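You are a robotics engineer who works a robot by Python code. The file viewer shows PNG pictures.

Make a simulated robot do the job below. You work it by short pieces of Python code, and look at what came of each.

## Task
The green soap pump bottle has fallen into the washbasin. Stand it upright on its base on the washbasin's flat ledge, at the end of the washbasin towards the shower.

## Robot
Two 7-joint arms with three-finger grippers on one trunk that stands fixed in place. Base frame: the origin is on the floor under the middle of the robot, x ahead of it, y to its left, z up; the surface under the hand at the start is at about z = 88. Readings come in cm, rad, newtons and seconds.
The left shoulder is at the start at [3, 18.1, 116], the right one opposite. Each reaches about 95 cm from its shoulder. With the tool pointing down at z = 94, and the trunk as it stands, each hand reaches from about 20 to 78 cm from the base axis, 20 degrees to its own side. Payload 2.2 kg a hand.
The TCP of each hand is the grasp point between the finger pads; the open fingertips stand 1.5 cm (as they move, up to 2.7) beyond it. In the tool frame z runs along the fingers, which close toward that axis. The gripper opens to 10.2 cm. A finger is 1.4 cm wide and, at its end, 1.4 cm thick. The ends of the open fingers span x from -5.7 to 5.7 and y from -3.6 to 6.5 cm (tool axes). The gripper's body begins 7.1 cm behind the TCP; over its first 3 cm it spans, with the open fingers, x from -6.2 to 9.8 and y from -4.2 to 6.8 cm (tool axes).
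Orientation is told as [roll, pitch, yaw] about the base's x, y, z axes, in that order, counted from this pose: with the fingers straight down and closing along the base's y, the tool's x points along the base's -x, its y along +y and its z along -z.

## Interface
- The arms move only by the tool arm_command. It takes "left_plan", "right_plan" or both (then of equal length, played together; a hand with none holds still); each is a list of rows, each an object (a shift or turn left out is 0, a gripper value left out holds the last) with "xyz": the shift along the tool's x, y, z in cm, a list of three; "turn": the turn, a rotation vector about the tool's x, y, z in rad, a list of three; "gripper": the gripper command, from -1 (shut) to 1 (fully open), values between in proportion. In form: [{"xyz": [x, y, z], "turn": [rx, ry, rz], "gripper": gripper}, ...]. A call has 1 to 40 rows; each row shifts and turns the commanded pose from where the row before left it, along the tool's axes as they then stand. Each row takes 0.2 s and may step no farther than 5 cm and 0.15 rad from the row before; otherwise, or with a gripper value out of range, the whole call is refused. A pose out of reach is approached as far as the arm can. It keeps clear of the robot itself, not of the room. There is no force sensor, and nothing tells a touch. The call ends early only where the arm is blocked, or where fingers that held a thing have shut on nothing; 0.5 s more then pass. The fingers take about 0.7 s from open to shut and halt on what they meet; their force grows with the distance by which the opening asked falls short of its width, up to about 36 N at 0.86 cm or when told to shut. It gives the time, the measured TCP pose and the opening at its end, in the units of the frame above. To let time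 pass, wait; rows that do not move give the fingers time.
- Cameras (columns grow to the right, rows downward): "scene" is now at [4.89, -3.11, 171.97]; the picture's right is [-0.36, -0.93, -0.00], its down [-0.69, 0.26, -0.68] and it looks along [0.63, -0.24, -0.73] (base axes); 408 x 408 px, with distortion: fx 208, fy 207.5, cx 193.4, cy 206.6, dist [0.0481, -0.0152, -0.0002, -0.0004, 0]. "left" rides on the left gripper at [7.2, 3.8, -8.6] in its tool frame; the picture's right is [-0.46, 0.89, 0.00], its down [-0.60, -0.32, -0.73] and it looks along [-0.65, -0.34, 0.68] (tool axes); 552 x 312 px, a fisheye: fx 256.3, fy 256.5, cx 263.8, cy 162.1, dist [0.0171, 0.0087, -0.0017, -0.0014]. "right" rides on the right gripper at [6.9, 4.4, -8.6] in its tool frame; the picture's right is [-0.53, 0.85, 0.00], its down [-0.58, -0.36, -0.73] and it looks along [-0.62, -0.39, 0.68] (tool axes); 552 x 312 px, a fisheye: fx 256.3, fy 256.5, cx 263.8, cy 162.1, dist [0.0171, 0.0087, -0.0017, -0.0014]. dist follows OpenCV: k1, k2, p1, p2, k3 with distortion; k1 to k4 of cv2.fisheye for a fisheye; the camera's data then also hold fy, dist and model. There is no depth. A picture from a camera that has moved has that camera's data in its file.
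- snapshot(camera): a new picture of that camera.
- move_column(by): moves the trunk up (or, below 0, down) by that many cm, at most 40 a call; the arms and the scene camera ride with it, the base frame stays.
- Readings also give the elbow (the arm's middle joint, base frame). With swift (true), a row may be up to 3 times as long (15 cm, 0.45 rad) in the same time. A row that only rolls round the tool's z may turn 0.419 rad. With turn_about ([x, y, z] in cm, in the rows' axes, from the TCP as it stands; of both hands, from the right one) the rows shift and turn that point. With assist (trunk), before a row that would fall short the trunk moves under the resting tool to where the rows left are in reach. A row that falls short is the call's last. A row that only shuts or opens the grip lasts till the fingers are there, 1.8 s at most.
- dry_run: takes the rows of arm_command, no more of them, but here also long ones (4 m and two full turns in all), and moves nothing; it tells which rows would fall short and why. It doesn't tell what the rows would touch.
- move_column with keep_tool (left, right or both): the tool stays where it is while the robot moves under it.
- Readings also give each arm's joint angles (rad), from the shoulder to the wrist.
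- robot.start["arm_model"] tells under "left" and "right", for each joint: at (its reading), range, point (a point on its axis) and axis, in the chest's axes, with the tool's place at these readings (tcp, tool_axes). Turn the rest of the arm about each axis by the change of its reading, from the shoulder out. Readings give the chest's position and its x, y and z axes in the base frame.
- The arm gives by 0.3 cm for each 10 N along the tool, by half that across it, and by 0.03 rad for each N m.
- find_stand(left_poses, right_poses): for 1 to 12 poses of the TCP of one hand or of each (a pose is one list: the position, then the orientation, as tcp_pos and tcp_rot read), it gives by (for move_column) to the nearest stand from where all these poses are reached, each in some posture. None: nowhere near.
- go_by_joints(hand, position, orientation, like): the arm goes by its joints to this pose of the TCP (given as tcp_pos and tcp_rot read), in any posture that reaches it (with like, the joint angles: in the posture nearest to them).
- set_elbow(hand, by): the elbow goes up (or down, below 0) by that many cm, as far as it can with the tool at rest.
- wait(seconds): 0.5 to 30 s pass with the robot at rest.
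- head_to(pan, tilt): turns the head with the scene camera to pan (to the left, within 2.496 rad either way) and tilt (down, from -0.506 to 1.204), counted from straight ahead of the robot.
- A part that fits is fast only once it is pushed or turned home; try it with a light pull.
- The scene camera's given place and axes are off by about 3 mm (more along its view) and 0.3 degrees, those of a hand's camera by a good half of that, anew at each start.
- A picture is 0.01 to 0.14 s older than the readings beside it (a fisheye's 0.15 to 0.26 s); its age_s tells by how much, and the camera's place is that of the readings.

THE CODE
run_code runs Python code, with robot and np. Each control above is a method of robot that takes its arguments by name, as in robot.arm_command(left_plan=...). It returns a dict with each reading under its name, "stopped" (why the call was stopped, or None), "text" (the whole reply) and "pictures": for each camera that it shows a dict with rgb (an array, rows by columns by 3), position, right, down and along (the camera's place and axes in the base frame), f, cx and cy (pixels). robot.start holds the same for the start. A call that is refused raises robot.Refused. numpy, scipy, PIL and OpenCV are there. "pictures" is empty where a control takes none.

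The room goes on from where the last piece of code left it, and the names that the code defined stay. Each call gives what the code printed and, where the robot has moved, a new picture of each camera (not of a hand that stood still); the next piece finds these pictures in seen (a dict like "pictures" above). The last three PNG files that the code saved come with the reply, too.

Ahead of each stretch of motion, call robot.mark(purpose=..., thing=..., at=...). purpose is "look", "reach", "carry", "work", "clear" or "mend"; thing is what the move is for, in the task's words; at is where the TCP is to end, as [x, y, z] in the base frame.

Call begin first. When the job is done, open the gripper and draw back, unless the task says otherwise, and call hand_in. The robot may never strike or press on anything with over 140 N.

Request:
begin()

```text
The code runs in /workdir/runs/start0.
clock: 0.0
left_tcp_pos: [49.39, -3.29, 111.29]
left_tcp_rot: [0.003, 0.0, 0.001]
left_width: 10.02
left_joint angles: [-0.517, 0.487, 0.202, 1.553, -0.342, 1.1, 0.703]
left_elbow: [23.49, 16.94, 146.94]
right_tcp_pos: [42.77, -46.08, 113.3]
right_tcp_rot: [0.002, 0.003, -0.002]
right_width: 9.96
right_joint angles: [0.45, 0.073, 0.182, 1.63, -0.349, 1.122, -0.319]
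right_elbow: [11.69, -34.36, 148.15]
trunk travel left (down, up): [-24.4, 29.6]
chest position: [0.27, -0.18, 115.88]
chest axes: [[1.0, 0.0, -0.0027], [0.0, 1.0, 0.0015], [0.0027, -0.0015, 1.0]]
head pan, tilt: [-0.367, 0.822]
at 0 s; pictures: scene, right, left
```

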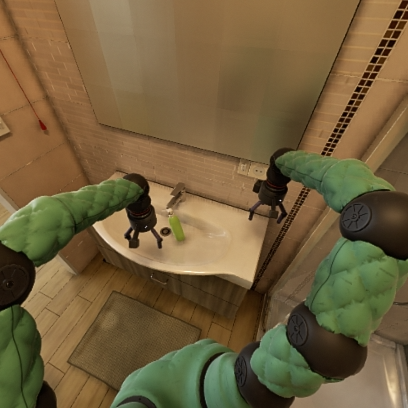

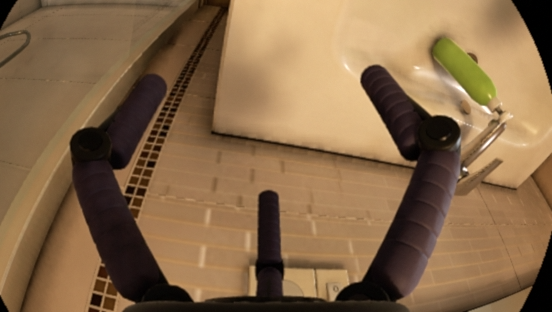

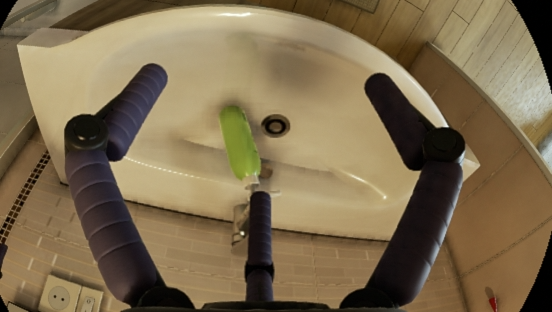

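```python
from PIL import Image
import cv2
print(robot.start.keys())
P=robot.start['pictures']
for k,p in P.items():
    print(k,{a:b for a,b in p.items() if a!='rgb'})
    im=Image.fromarray(p['rgb']); im.resize((im.width*3,im.height*3),Image.LANCZOS).save(f'{k}0.png')
print(robot.start['arm_model'])
```

```text
dict_keys(['stopped', 'text', 'clock', 'left_tcp_pos', 'left_tcp_rot', 'left_width', 'left_joint angles', 'left_elbow', 'right_tcp_pos', 'right_tcp_rot', 'right_width', 'right_joint angles', 'right_elbow', 'trunk travel left (down, up)', 'chest position', 'chest axes', 'head pan, tilt', 'pictures', 'arm_model'])
scene {'position': array([  4.89,  -3.11, 171.97]), 'right': array([-3.587e-01, -9.335e-01, -4.000e-04]), 'down': array([-0.6853,  0.2636, -0.6789]), 'along': array([ 0.6339, -0.2432, -0.7342]), 'f': 208.0, 'cx': 193.4, 'cy': 206.6, 'fy': 207.5, 'dist': array([ 0.0481, -0.0152, -0.0002, -0.0004,  0.    ]), 'model': 'radial', 'age_s': 0.047}
right {'position': array([ 35.92, -41.71, 121.89]), 'right': array([ 5.356e-01,  8.445e-01, -6.000e-04]), 'down': array([ 0.5773, -0.3656,  0.7302]), 'along': array([ 0.6164, -0.3914, -0.6832]), 'f': 256.3, 'cx': 263.8, 'cy': 162.1, 'fy': 256.5, 'dist': array([ 0.0171,  0.0087, -0.0017, -0.0014]), 'model': 'fisheye', 'age_s': 0.177}
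left {'position': array([ 42.33,   0.59, 119.86]), 'right': array([0.4644, 0.8856, 0.0015]), 'down': array([ 0.6033, -0.3176,  0.7317]), 'along': array([ 0.6484, -0.3389, -0.6817]), 'f': 256.3, 'cx': 263.8, 'cy': 162.1, 'fy': 256.5, 'dist': array([ 0.0171,  0.0087, -0.0017, -0.0014]), 'model': 'fisheye', 'age_s': 0.218}
{'left': {'at': [-0.51732, 0.48642, 0.20298, 1.55334, -0.34174, 1.09991, 0.70407], 'range': [[-2.25147, 2.25147], [-1.46608, 2.05949], [-0.45379, 1.65806], [0.03491, 2.56563], [-2.86234, 2.86234], [-2.00713, 2.00713], [-3.00197, 3.00197]], 'point': [[2.73, 12.53, -15.61], [2.69, 18.3, 0.11], [10.25, 19.93, 17.16], [23.11, 17.18, 31.02], [32.69, 10.71, 29.25], [48.7, -2.86, 18.69], [48.74, -2.88, 11.69]], 'axis': [[-0.0025, 0.3443, 0.9389], [0.4954, 0.816, -0.2979], [0.4954, 0.816, -0.2979], [0.4954, 0.816, -0.2979], [-0.6814, 0.5777, 0.4494], [0.6473, 0.7622, 0.0015], [-0.0046, 0.002, 1.0]], 'slides': [False, False, False, False, False, False, False], 'tcp': [48.81, -2.91, -4.16], 'tool_axes': [[-1.0, -0.0001, -0.0046], [-0.0001, 1.0, -0.002], [0.0046, -0.002, -1.0]]}, 'right': {'at': [0.45064, 0.0733, 0.18169, 1.63049, -0.34924, 1.12137, -0.3194], 'range': [[-2.25147, 2.25147], [-1.46608, 2.05949], [-0.45379, 1.65806], [0.03491, 2.56563], [-2.86234, 2.86234], [-2.00713, 2.00713], [-3.00197, 3.00197]], 'point': [[2.73, -12.23, -15.58], [2.69, -17.95, 0.17], [3.87, -24.89, 17.51], [11.39, -34.19, 32.41], [21.92, -39.04, 30.88], [42.07, -45.71, 20.77], [42.1, -45.72, 13.77]], 'axis': [[0.0025, 0.3415, -0.9399], [0.4348, 0.846, 0.3086], [0.4348, 0.846, 0.3086], [0.4348, 0.846, 0.3086], [0.8571, -0.2836, -0.43], [0.314, 0.9494, -0.0004], [0.0045, -0.0019, -1.0]], 'slides': [False, False, False, False, False, False, False], 'tcp': [42.17, -45.75, -2.08], 'tool_axes':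 [[-1.0, 0.0, -0.0045], [0.0, 1.0, -0.0019], [0.0045, -0.0019, -1.0]]}}
at 0 s; pictures: scene0.png, right0.png, left0.png
```

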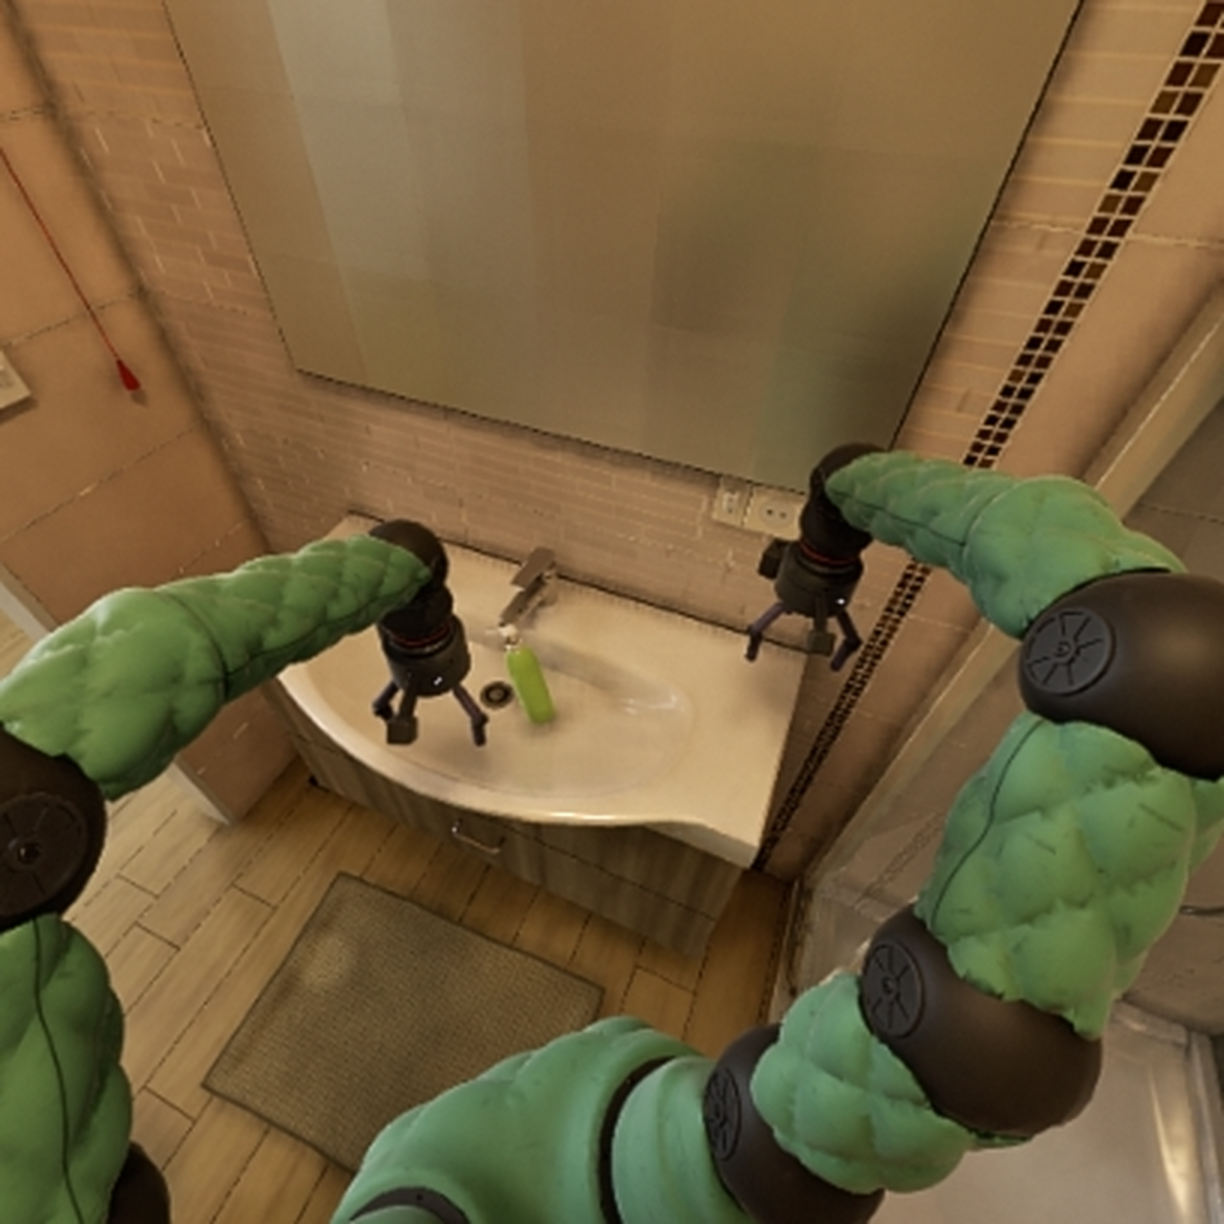

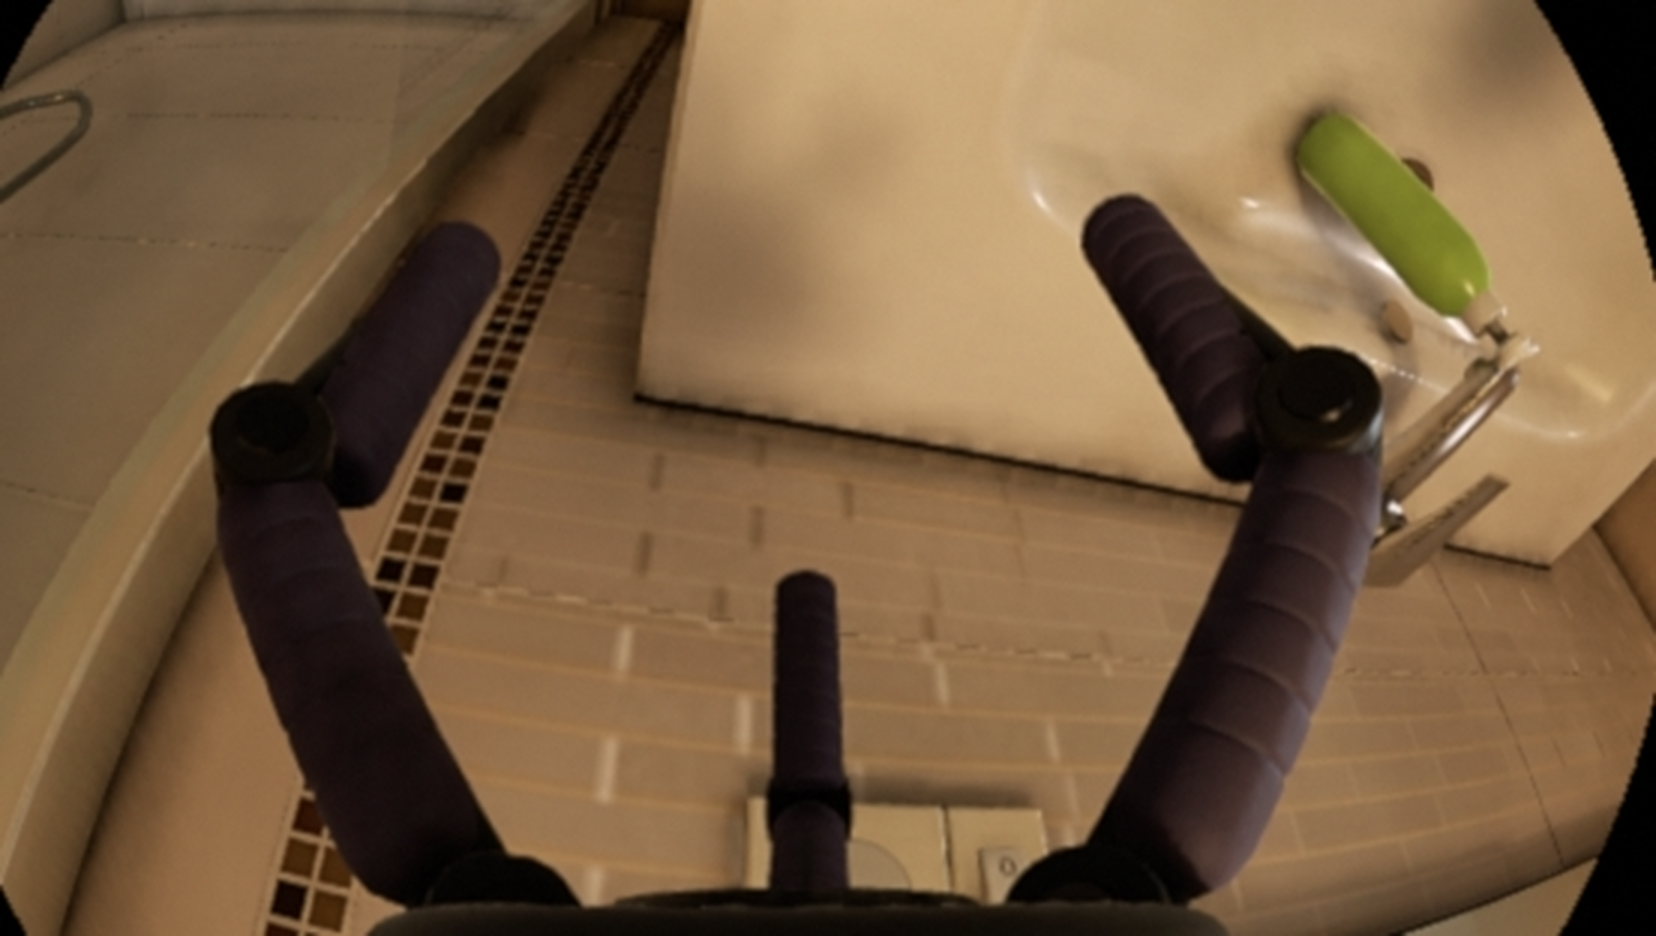

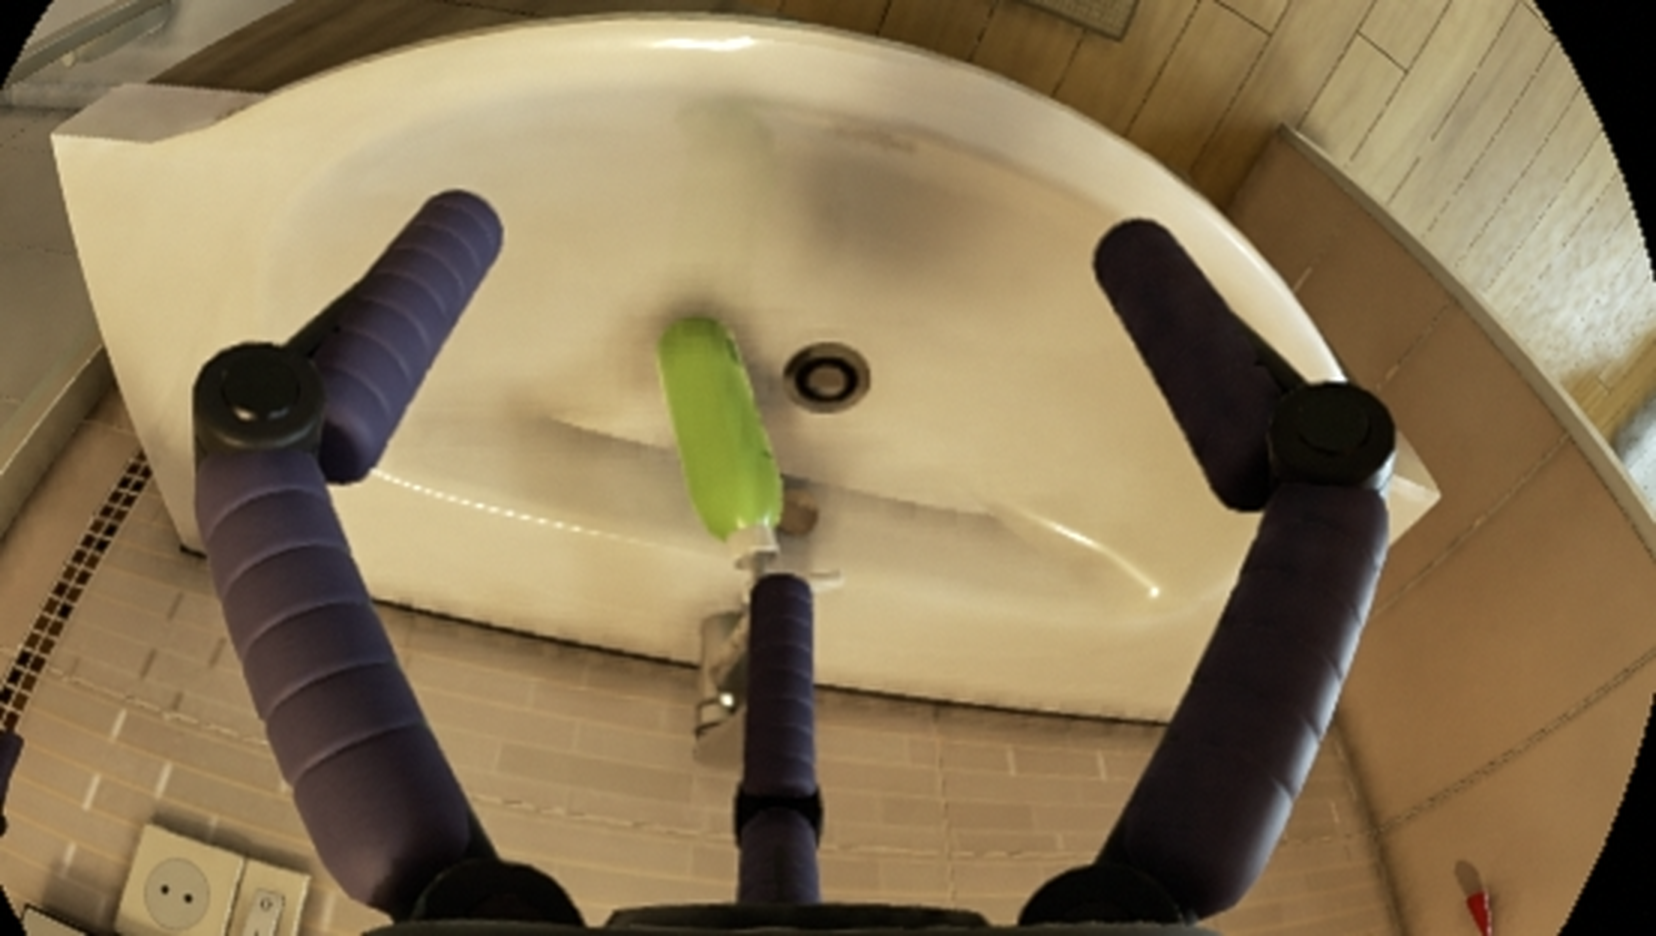

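```python
from scipy.spatial.transform import Rotation as Rot
def K(p): return np.array([[p['f'],0,p['cx']],[0,p['fy'],p['cy']],[0,0,1.]])
def Rc(p): return np.array([p['right'],p['down'],p['along']]).T
def ray(p,u,v):
    pt=np.array([[[u,v]]],float)
    if p['model']=='fisheye': n=cv2.fisheye.undistortPoints(pt,K(p),np.array(p['dist'],float))
    else: n=cv2.undistortPoints(pt,K(p),np.array(p['dist'],float))
    d=Rc(p)@np.array([*n[0,0],1]); return np.array(p['position']),d/np.linalg.norm(d)
def proj(p,X):
    X=np.atleast_2d(np.array(X,float)); c=(X-p['position'])@Rc(p)
    if p['model']=='fisheye':
        r=np.hypot(c[:,0],c[:,1]); th=np.arctan2(r,c[:,2]); k=p['dist']
        td=th*(1+k[0]*th**2+k[1]*th**4+k[2]*th**6+k[3]*th**8)
        return np.c_[p['f']*td*c[:,0]/r+p['cx'],p['fy']*td*c[:,1]/r+p['cy']]
    return cv2.projectPoints(c,np.zeros(3),np.zeros(3),K(p),np.array(p['dist'],float))[0][:,0]
def tri(*obs):
    A=np.zeros((3,3));b=np.zeros(3);rs=[]
    for p,u,v in obs:
        o,d=ray(p,u,v);M=np.eye(3)-np.outer(d,d);A+=M;b+=M@o;rs.append((o,M))
    X=np.linalg.solve(A,b)
    return X.round(2),[round(float(np.linalg.norm(M@(X-o))),2) for o,M in rs]
def onz(p,u,v,z):
    o,d=ray(p,u,v);return (o+d*(z-o[2])/d[2]).round(2)
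from PIL import ImageDraw
def crop(p,box,s,name,pts=None,grid=10,gain=1):
    a=np.clip(p['rgb'].astype(float)*gain,0,255).astype(np.uint8)
    im=Image.fromarray(a).crop(box); im=im.resize((im.width*s,im.height*s),Image.BICUBIC)
    d=ImageDraw.Draw(im)
    if grid:
        for x in range((box[0]//grid+1)*grid,box[2],grid):
            X=(x-box[0]+.5)*s; d.line([X,0,X,8],fill='blue'); d.text((X+2,8),str(x),fill='blue')
        for y in range((box[1]//grid+1)*grid,box[3],grid):
            Y=(y-box[1]+.5)*s; d.line([0,Y,8,Y],fill='blue'); d.text((10,Y-5),str(y),fill='blue')
            for x in range((box[0]//grid+1)*grid,box[2],grid):
                X=(x-box[0]+.5)*s; d.ellipse([X-1,Y-1,X+1,Y+1],fill='blue')
    if pts is not None:
        for u,v in pts:
            X=(u-box[0]+.5)*s;Y=(v-box[1]+.5)*s; d.ellipse([X-1.5,Y-1.5,X+1.5,Y+1.5],fill='red')
    im.save(name)
S0,L0,R0=P['scene'],P['left'],P['right']
crop(S0,(145,175,215,250),14,'a.png')
crop(L0,(195,90,305,260),7,'b.png')
crop(R0,(415,25,530,205),7,'c.png')
```

```text
at 0 s; pictures: a.png, b.png, c.png
```

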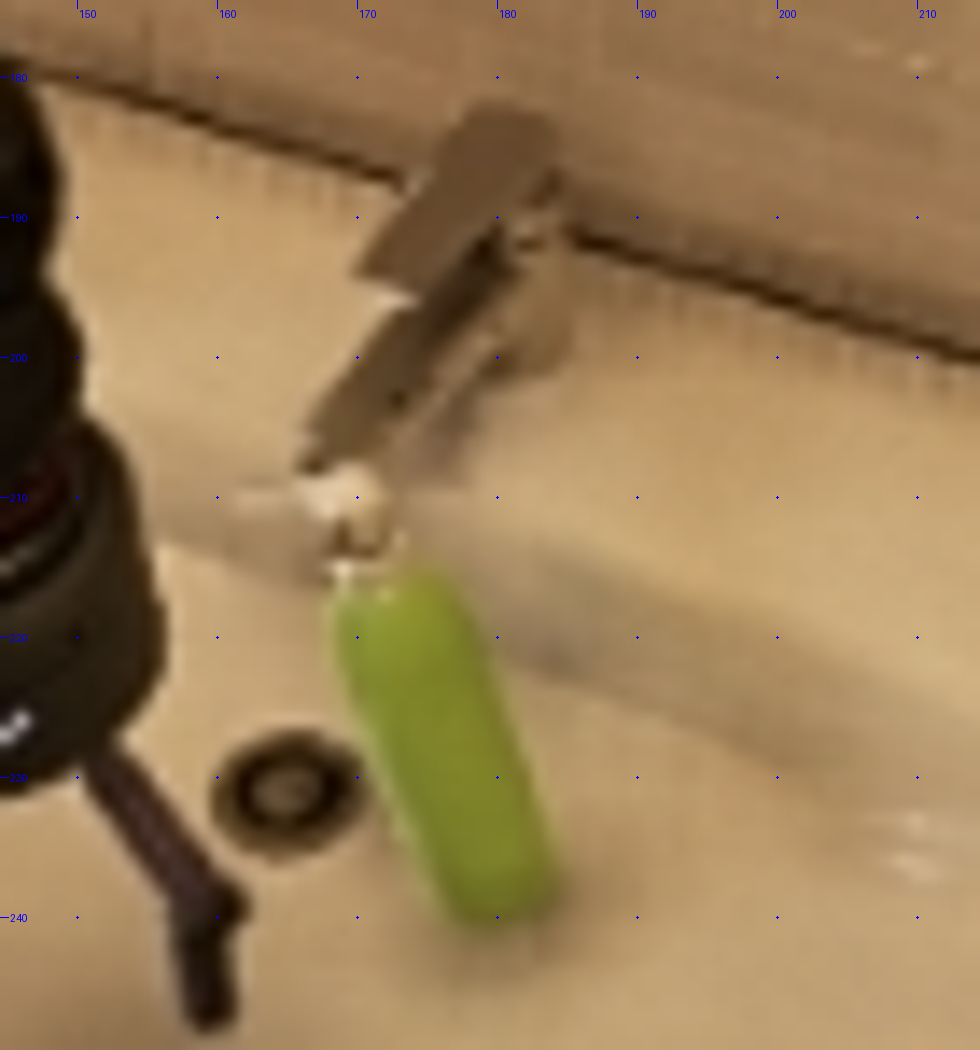

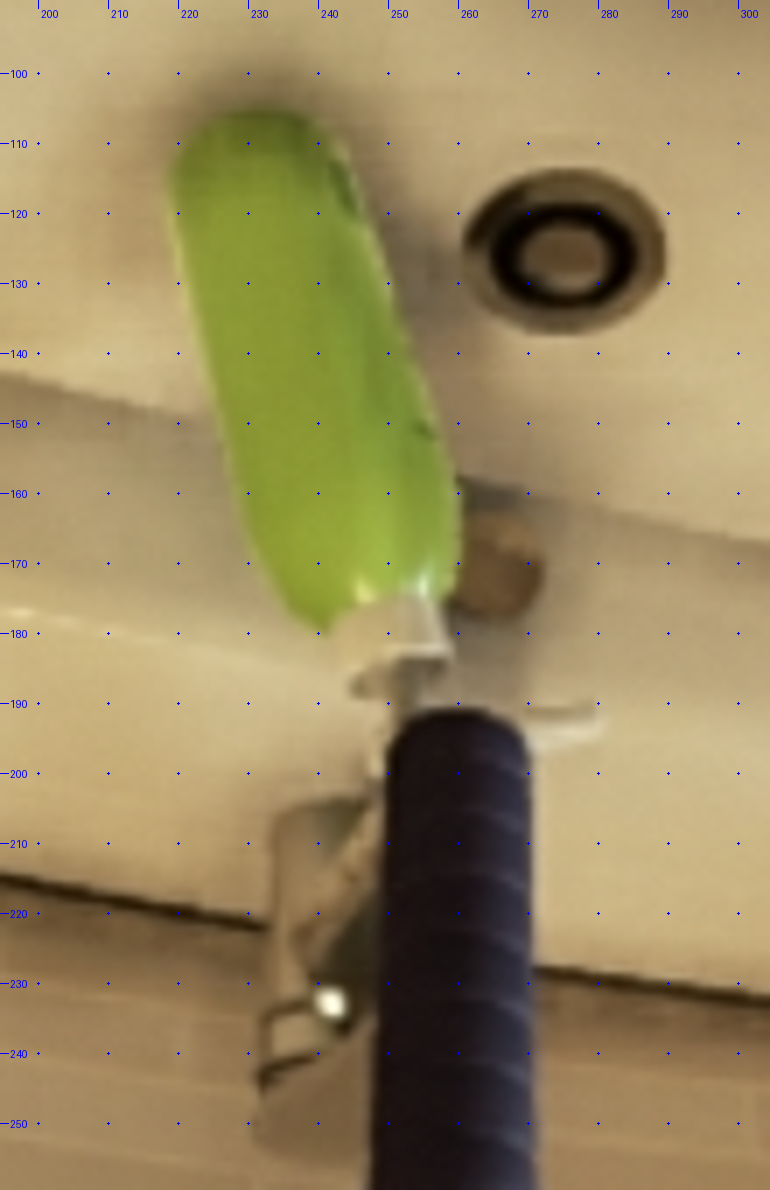

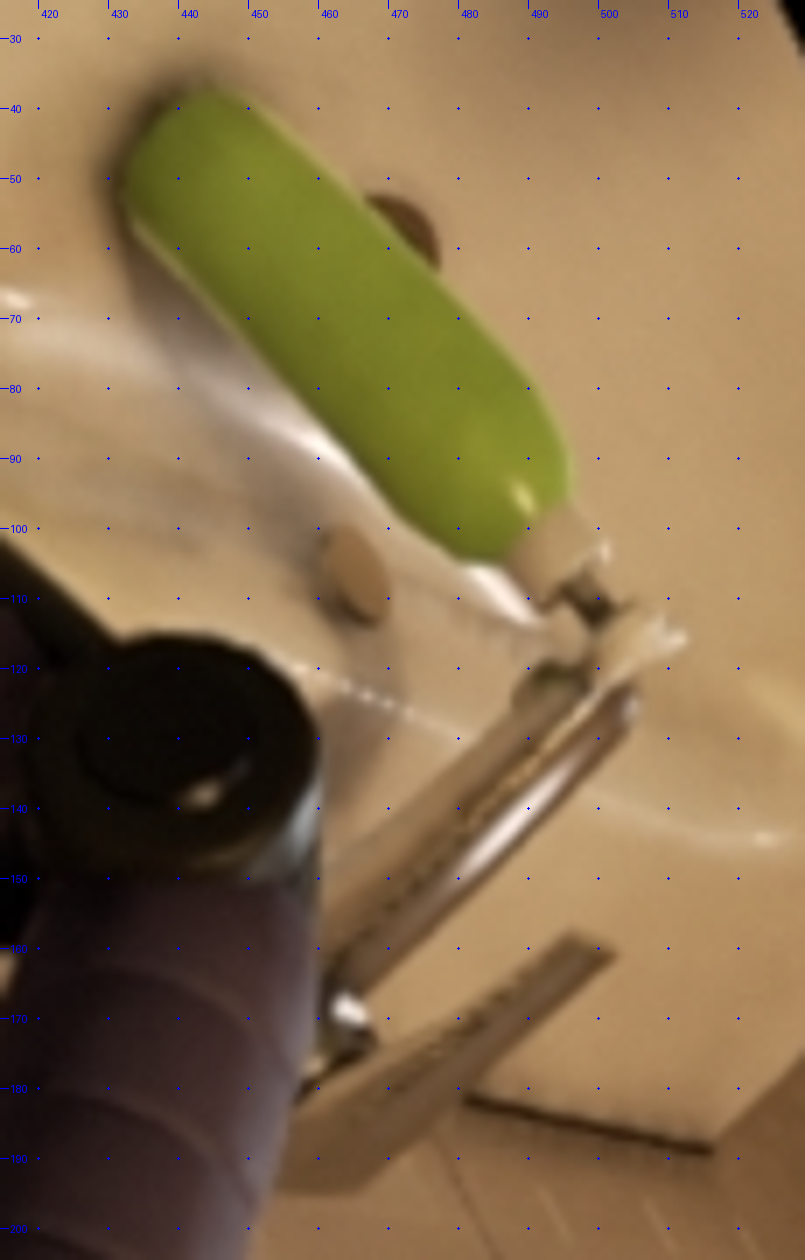

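```python
print('collar',tri((S0,171,215),(L0,250,181),(R0,494,104)))
print('head',tri((S0,169,210),(R0,503,118)))
print('nozzle tip',tri((S0,161.5,210),(L0,280,193),(R0,511,115)))
print('base',tri((S0,179.5,237),(L0,231,114),(R0,440,46)))
print('drain',tri((S0,165,231),(L0,275,126)))
print('overflow',tri((L0,265,170),(R0,465,106)))
print('lever tip',tri((S0,172,195),(R0,499,159.5)))
print('spout tip',tri((S0,168,206),(R0,504,125)))
print('back right corner',tri((S0,807/3,651/3),(L0,181/3,548/3),(R0,636/3,397/3)))
print('back left corner',tri((S0,349/3,512/3),(R0,516,189)))
print('front right corner',tri((S0,756/3,848/3),(L0,52/3,135/3)))
for uv in [(807,651),(756,848),(690,821),(600,818),(500,810),(400,778),(330,730),(690,720),(670,690),(349,512),(520,640)]:
    print(uv,onz(S0,uv[0]/3-.33,uv[1]/3-.33,88))
crop(S0,(190,190,290,310),10,'a.png')
crop(L0,(0,10,160,200),6,'b.png')
crop(R0,(200,0,440,180),6,'c.png')
```

```text
collar (array([ 71.31, -16.93,  92.87]), [0.44, 0.25, 0.23])
head (array([ 73.11, -16.35,  95.11]), [0.26, 0.26])
nozzle tip (array([ 75.03, -13.18,  94.11]), [0.49, 0.19, 0.43])
base (array([ 66.47, -19.22,  78.3 ]), [0.92, 0.22, 0.73])
drain (array([ 73.36, -12.82,  78.77]), [0.41, 0.41])
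overflow (array([ 78.39, -18.03,  84.09]), [0.17, 0.17])
lever tip (array([ 78.05, -19.7 ,  99.58]), [0.44, 0.44])
spout tip (array([ 74.76, -16.37,  95.82]), [0.63, 0.63])
back right corner (array([ 55.27, -64.47,  88.5 ]), [0.6, 0.31, 0.29])
back left corner (array([124.61,   4.46,  87.96]), [0.32, 0.32])
front right corner (array([ 29.18, -37.96,  87.98]), [0.12, 0.12])
(807, 651) [ 56.53 -65.11  88.  ]
(756, 848) [ 29.43 -37.99  88.  ]
(690, 821) [ 36.01 -31.42  88.  ]
(600, 818) [ 40.93 -19.77  88.  ]
(500, 810) [47.17 -6.92 88.  ]
(400, 778) [57.39  5.44 88.  ]
(330, 730) [69.71 14.14 88.  ]
(690, 720) [ 51.01 -39.37  88.  ]
(670, 690) [ 57.45 -39.06  88.  ]
(349, 512) [125.47   4.47  88.  ]
(520, 640) [ 76.94 -19.08  88.  ]
at 0 s; pictures: a.png, b.png, c.png
```

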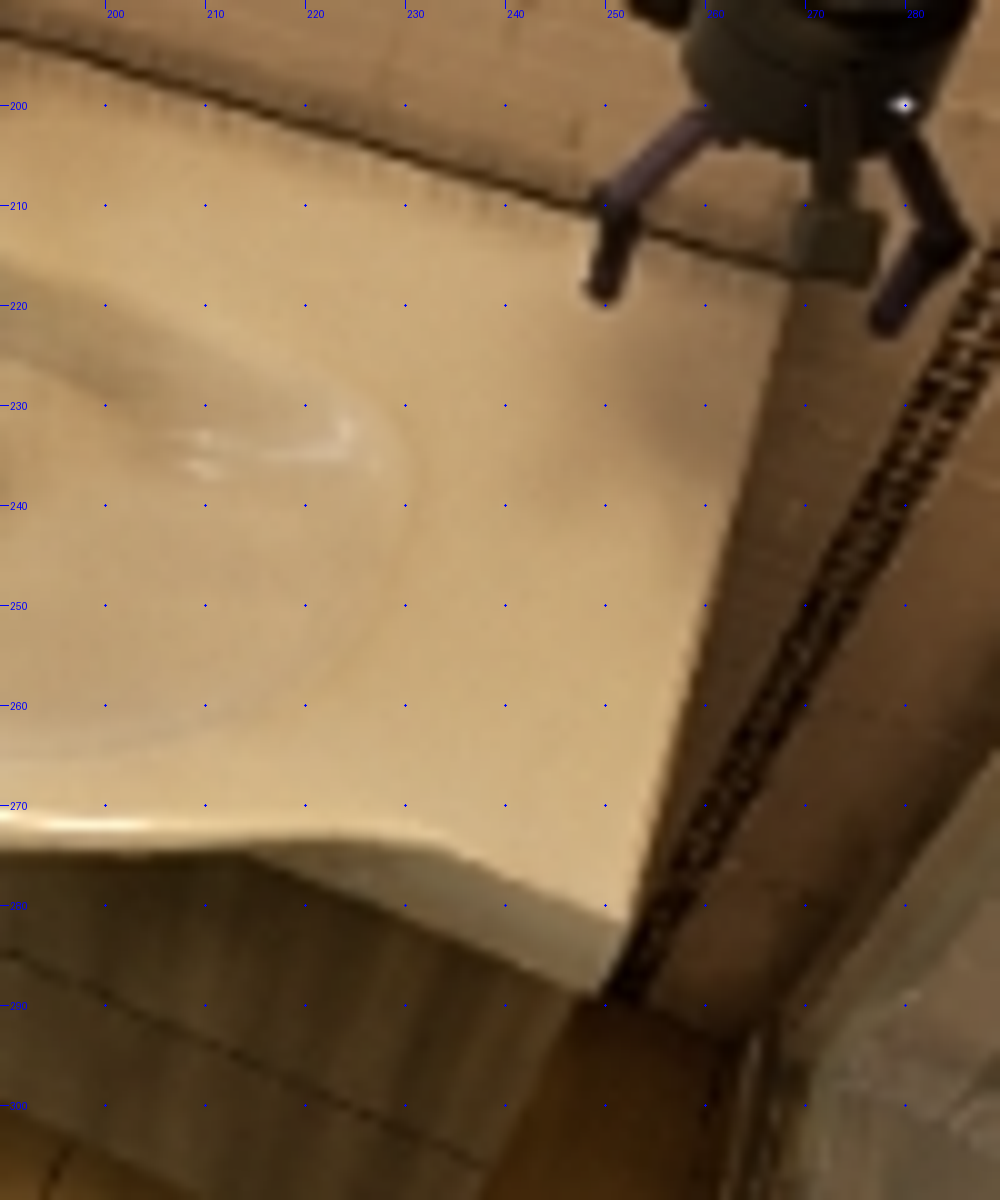

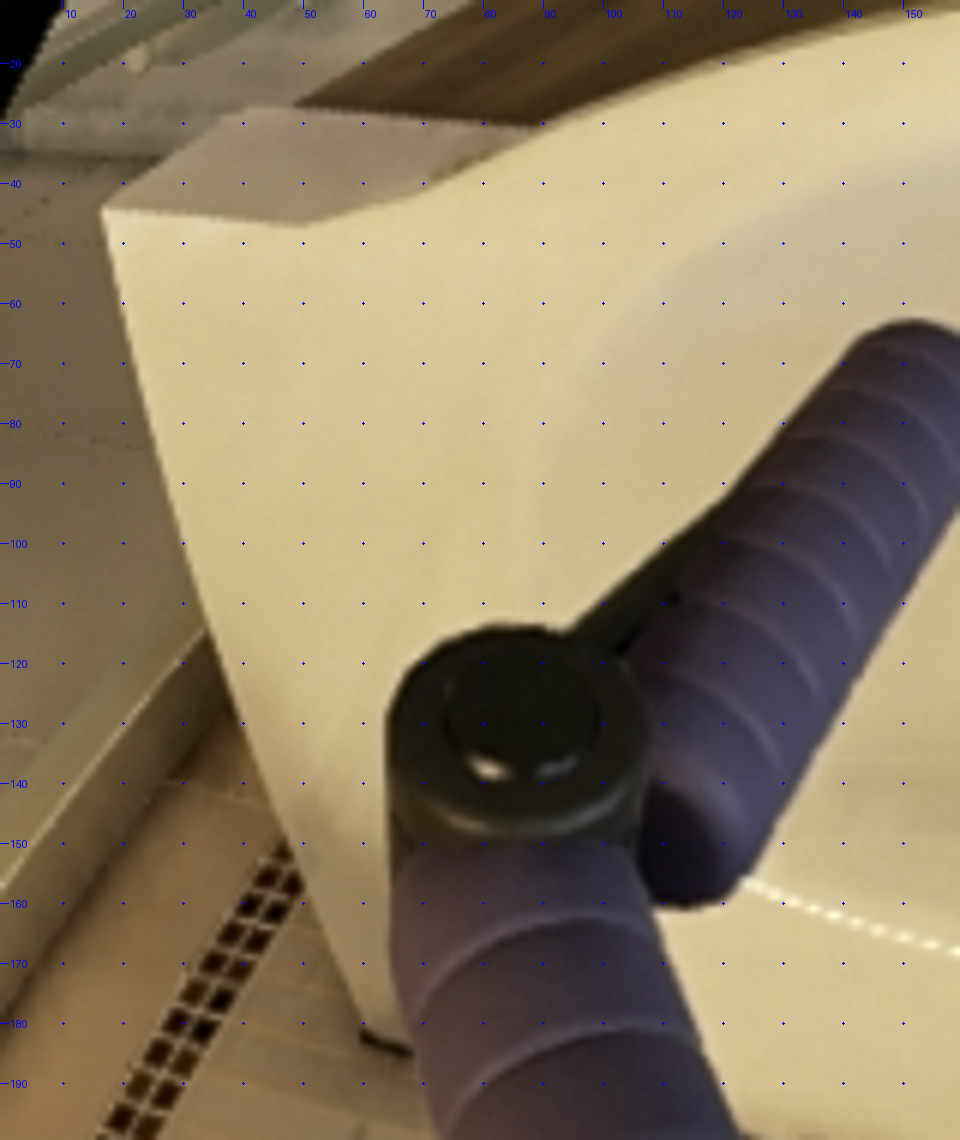

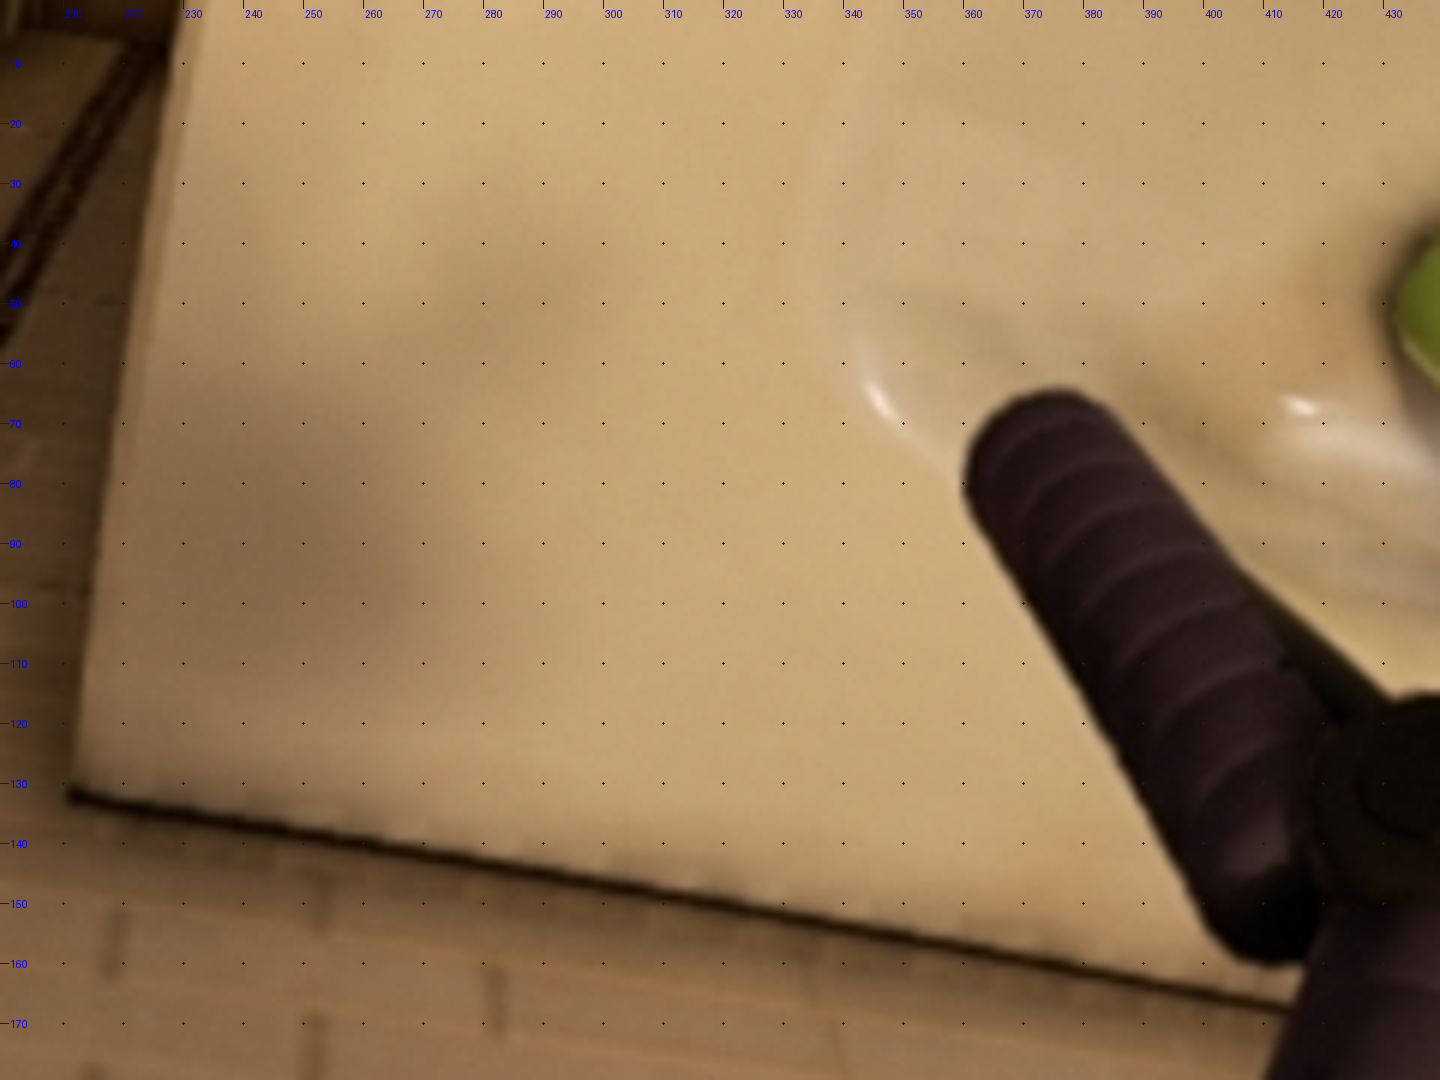

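```python
def avgsnap(cam,n=6):
    ps=[robot.snapshot(camera=cam)['pictures'][cam] for _ in range(n)]
    p=dict(ps[-1]); p['rgb']=np.mean([q['rgb'].astype(float) for q in ps],0).round().astype(np.uint8); return p
S0,L0,R0=avgsnap('scene'),avgsnap('left'),avgsnap('right')
def green(p):
    a=p['rgb'].astype(float); return (a[...,1]-0.6*a[...,0]-0.4*a[...,2])/(a.sum(2)/3+15)
for p,b,n in [(S0,(145,195,215,250),'a'),(L0,(195,90,305,200),'b'),(R0,(415,25,530,135),'c')]:
    g=green(p); print(g[b[1]:b[3],b[0]:b[2]].max(), np.median(g[b[1]:b[3],b[0]:b[2]]))
def contour(p,box,thr=0.17):
    g=green(p)[box[1]:box[3],box[0]:box[2]]
    G=cv2.resize(g,None,fx=6,fy=6,interpolation=cv2.INTER_CUBIC)
    cs,_=cv2.findContours((G>thr).astype(np.uint8),cv2.RETR_EXTERNAL,cv2.CHAIN_APPROX_NONE)
    c=max(cs,key=cv2.contourArea)[:,0].astype(float)
    return (c+.5)/6-.5+np.array(box[:2])
CS=contour(S0,(145,195,215,250));CL=contour(L0,(195,90,305,200));CR=contour(R0,(415,25,530,135))
crop(S0,(145,195,215,250),14,'a.png',CS[::4]);crop(L0,(195,90,305,220),8,'b.png',CL[::6]);crop(R0,(415,25,530,145),8,'c.png',CR[::6])
```

```text
0.35335276967930035 -0.012578616352201302
0.42424242424242425 0.032369942196531803
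0.3467741935483872 -0.019088198084221922
at 0 s; pictures: a.png, b.png, c.png
```

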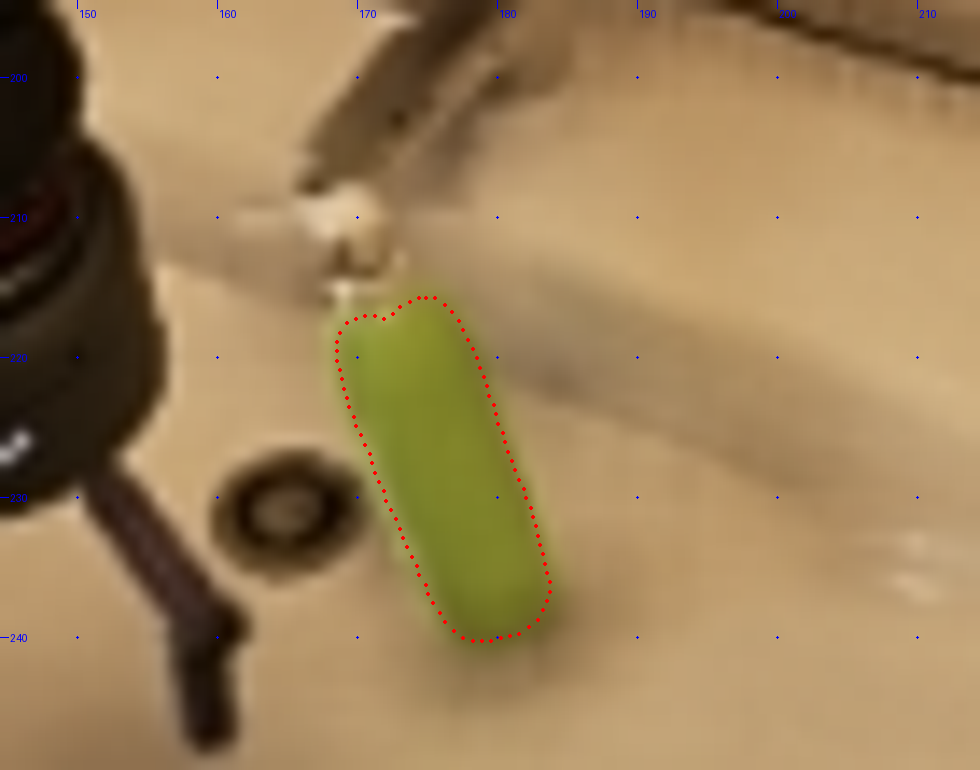

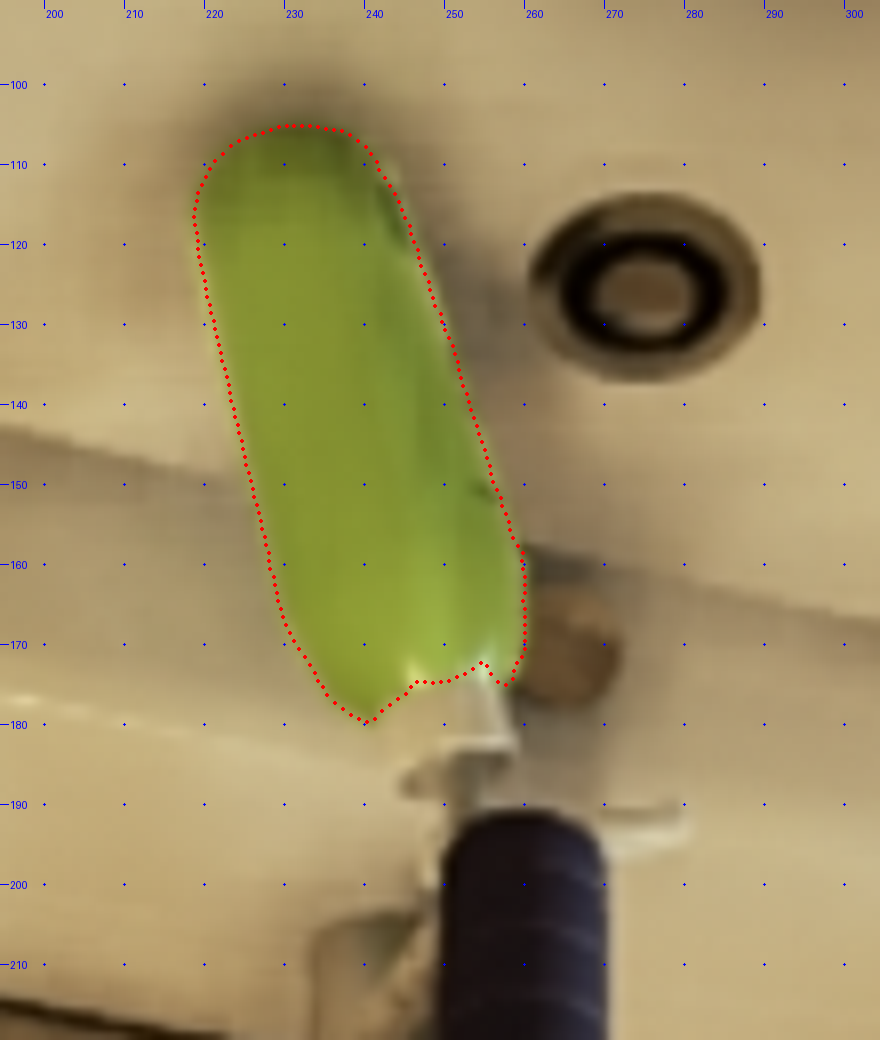

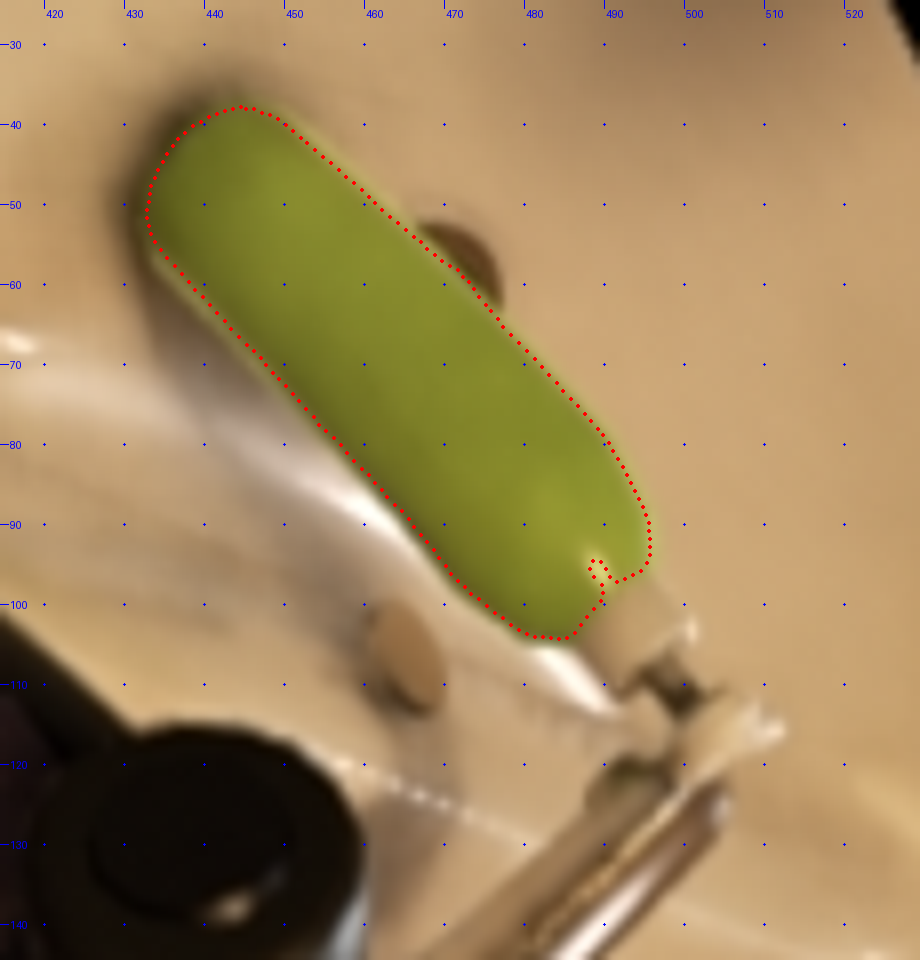

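```python
from scipy.optimize import least_squares
np.set_printoptions(precision=3,suppress=True,linewidth=150)
def frame(a):
    a=a/np.linalg.norm(a); e1=np.cross([0,1,0],a); e1/=np.linalg.norm(e1); return e1,np.cross(a,e1),a
def bottle_pts(B,a,r,h1,h2,r2,c=0.4,n=48,ell=(0,0)):
    e1,e2,a=frame(a); t=np.linspace(0,2*np.pi,n,endpoint=False)
    prof=[(0,r-c),(c,r),(h1,r),(h1+(h2-h1)*.45,r-(r-r2)*.22),(h1+(h2-h1)*.8,r-(r-r2)*.6),(h2,r2)]
    M=np.array([[1+ell[0],ell[1]],[ell[1],1-ell[0]]]); cs=np.c_[np.cos(t),np.sin(t)]@M
    return np.vstack([B+h*a+rr*(np.outer(cs[:,0],e1)+np.outer(cs[:,1],e2)) for h,rr in prof])
ang=np.linspace(0,2*np.pi,120,endpoint=False);D=np.c_[np.cos(ang),np.sin(ang)]
def fit(views,x0,useell=False):
    def res(x):
        pts=bottle_pts(x[:3],np.array([x[3],x[4],1]),x[5],x[6],x[7],1.3,ell=x[8:10])
        out=[x[8:10]*(5 if useell else 1e3)]
        for i,(p,C,sg) in enumerate(views):
            off=x[10+2*i:12+2*i]
            out.append((((proj(p,pts)+off)@D.T).max(0)-(C@D.T).max(0))*0.6); out.append(off/sg)
        return np.concatenate(out)
    s=least_squares(res,np.r_[x0,0,0,np.zeros(2*len(views))]); return s
CS=contour(S0,(145,195,215,250),.13);CL=contour(L0,(195,90,305,200),.17);CR=contour(R0,(415,25,530,135),.11)
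for e in (False,True):
    s=fit([(S0,CS,1.3),(L0,CL,1.3),(R0,CR,1.3)],[66.5,-19.2,78.3,.33,.16,2.4,11,14.5],e)
    print(s.x,s.cost)
    if not e: xb=s.x
B=xb[:3];A=frame(np.array([xb[3],xb[4],1]))[2];print(B,A,np.degrees(np.arccos(A[2])),np.degrees(np.arctan2(A[1],A[0])))
pts=np.vstack([bottle_pts(B,A,xb[5],xb[6],xb[7],1.3),[B+A*h for h in range(0,21)]])
crop(S0,(145,195,215,250),14,'a.png',proj(S0,pts)+xb[10:12]);crop(L0,(195,90,305,220),8,'b.png',proj(L0,pts)+xb[12:14]);crop(R0,(415,25,530,145),8,'c.png',proj(R0,pts)+xb[14:16])
```

```text
[ 65.849 -19.378  78.189   0.339   0.164   2.456  13.484  14.819   0.      0.     -0.54   -1.133   0.475   0.276  -0.793  -0.726] 13.660765258691452
[ 65.937 -19.375  78.147   0.329   0.161   2.501  13.482  14.824   0.024   0.016  -0.571  -1.121   0.557   0.246  -0.666  -0.746] 13.037893117630098
[ 65.849 -19.378  78.189] [0.317 0.154 0.936] 20.65452192980411 25.84084211118744
at 0 s; pictures: a.png, b.png, c.png
```

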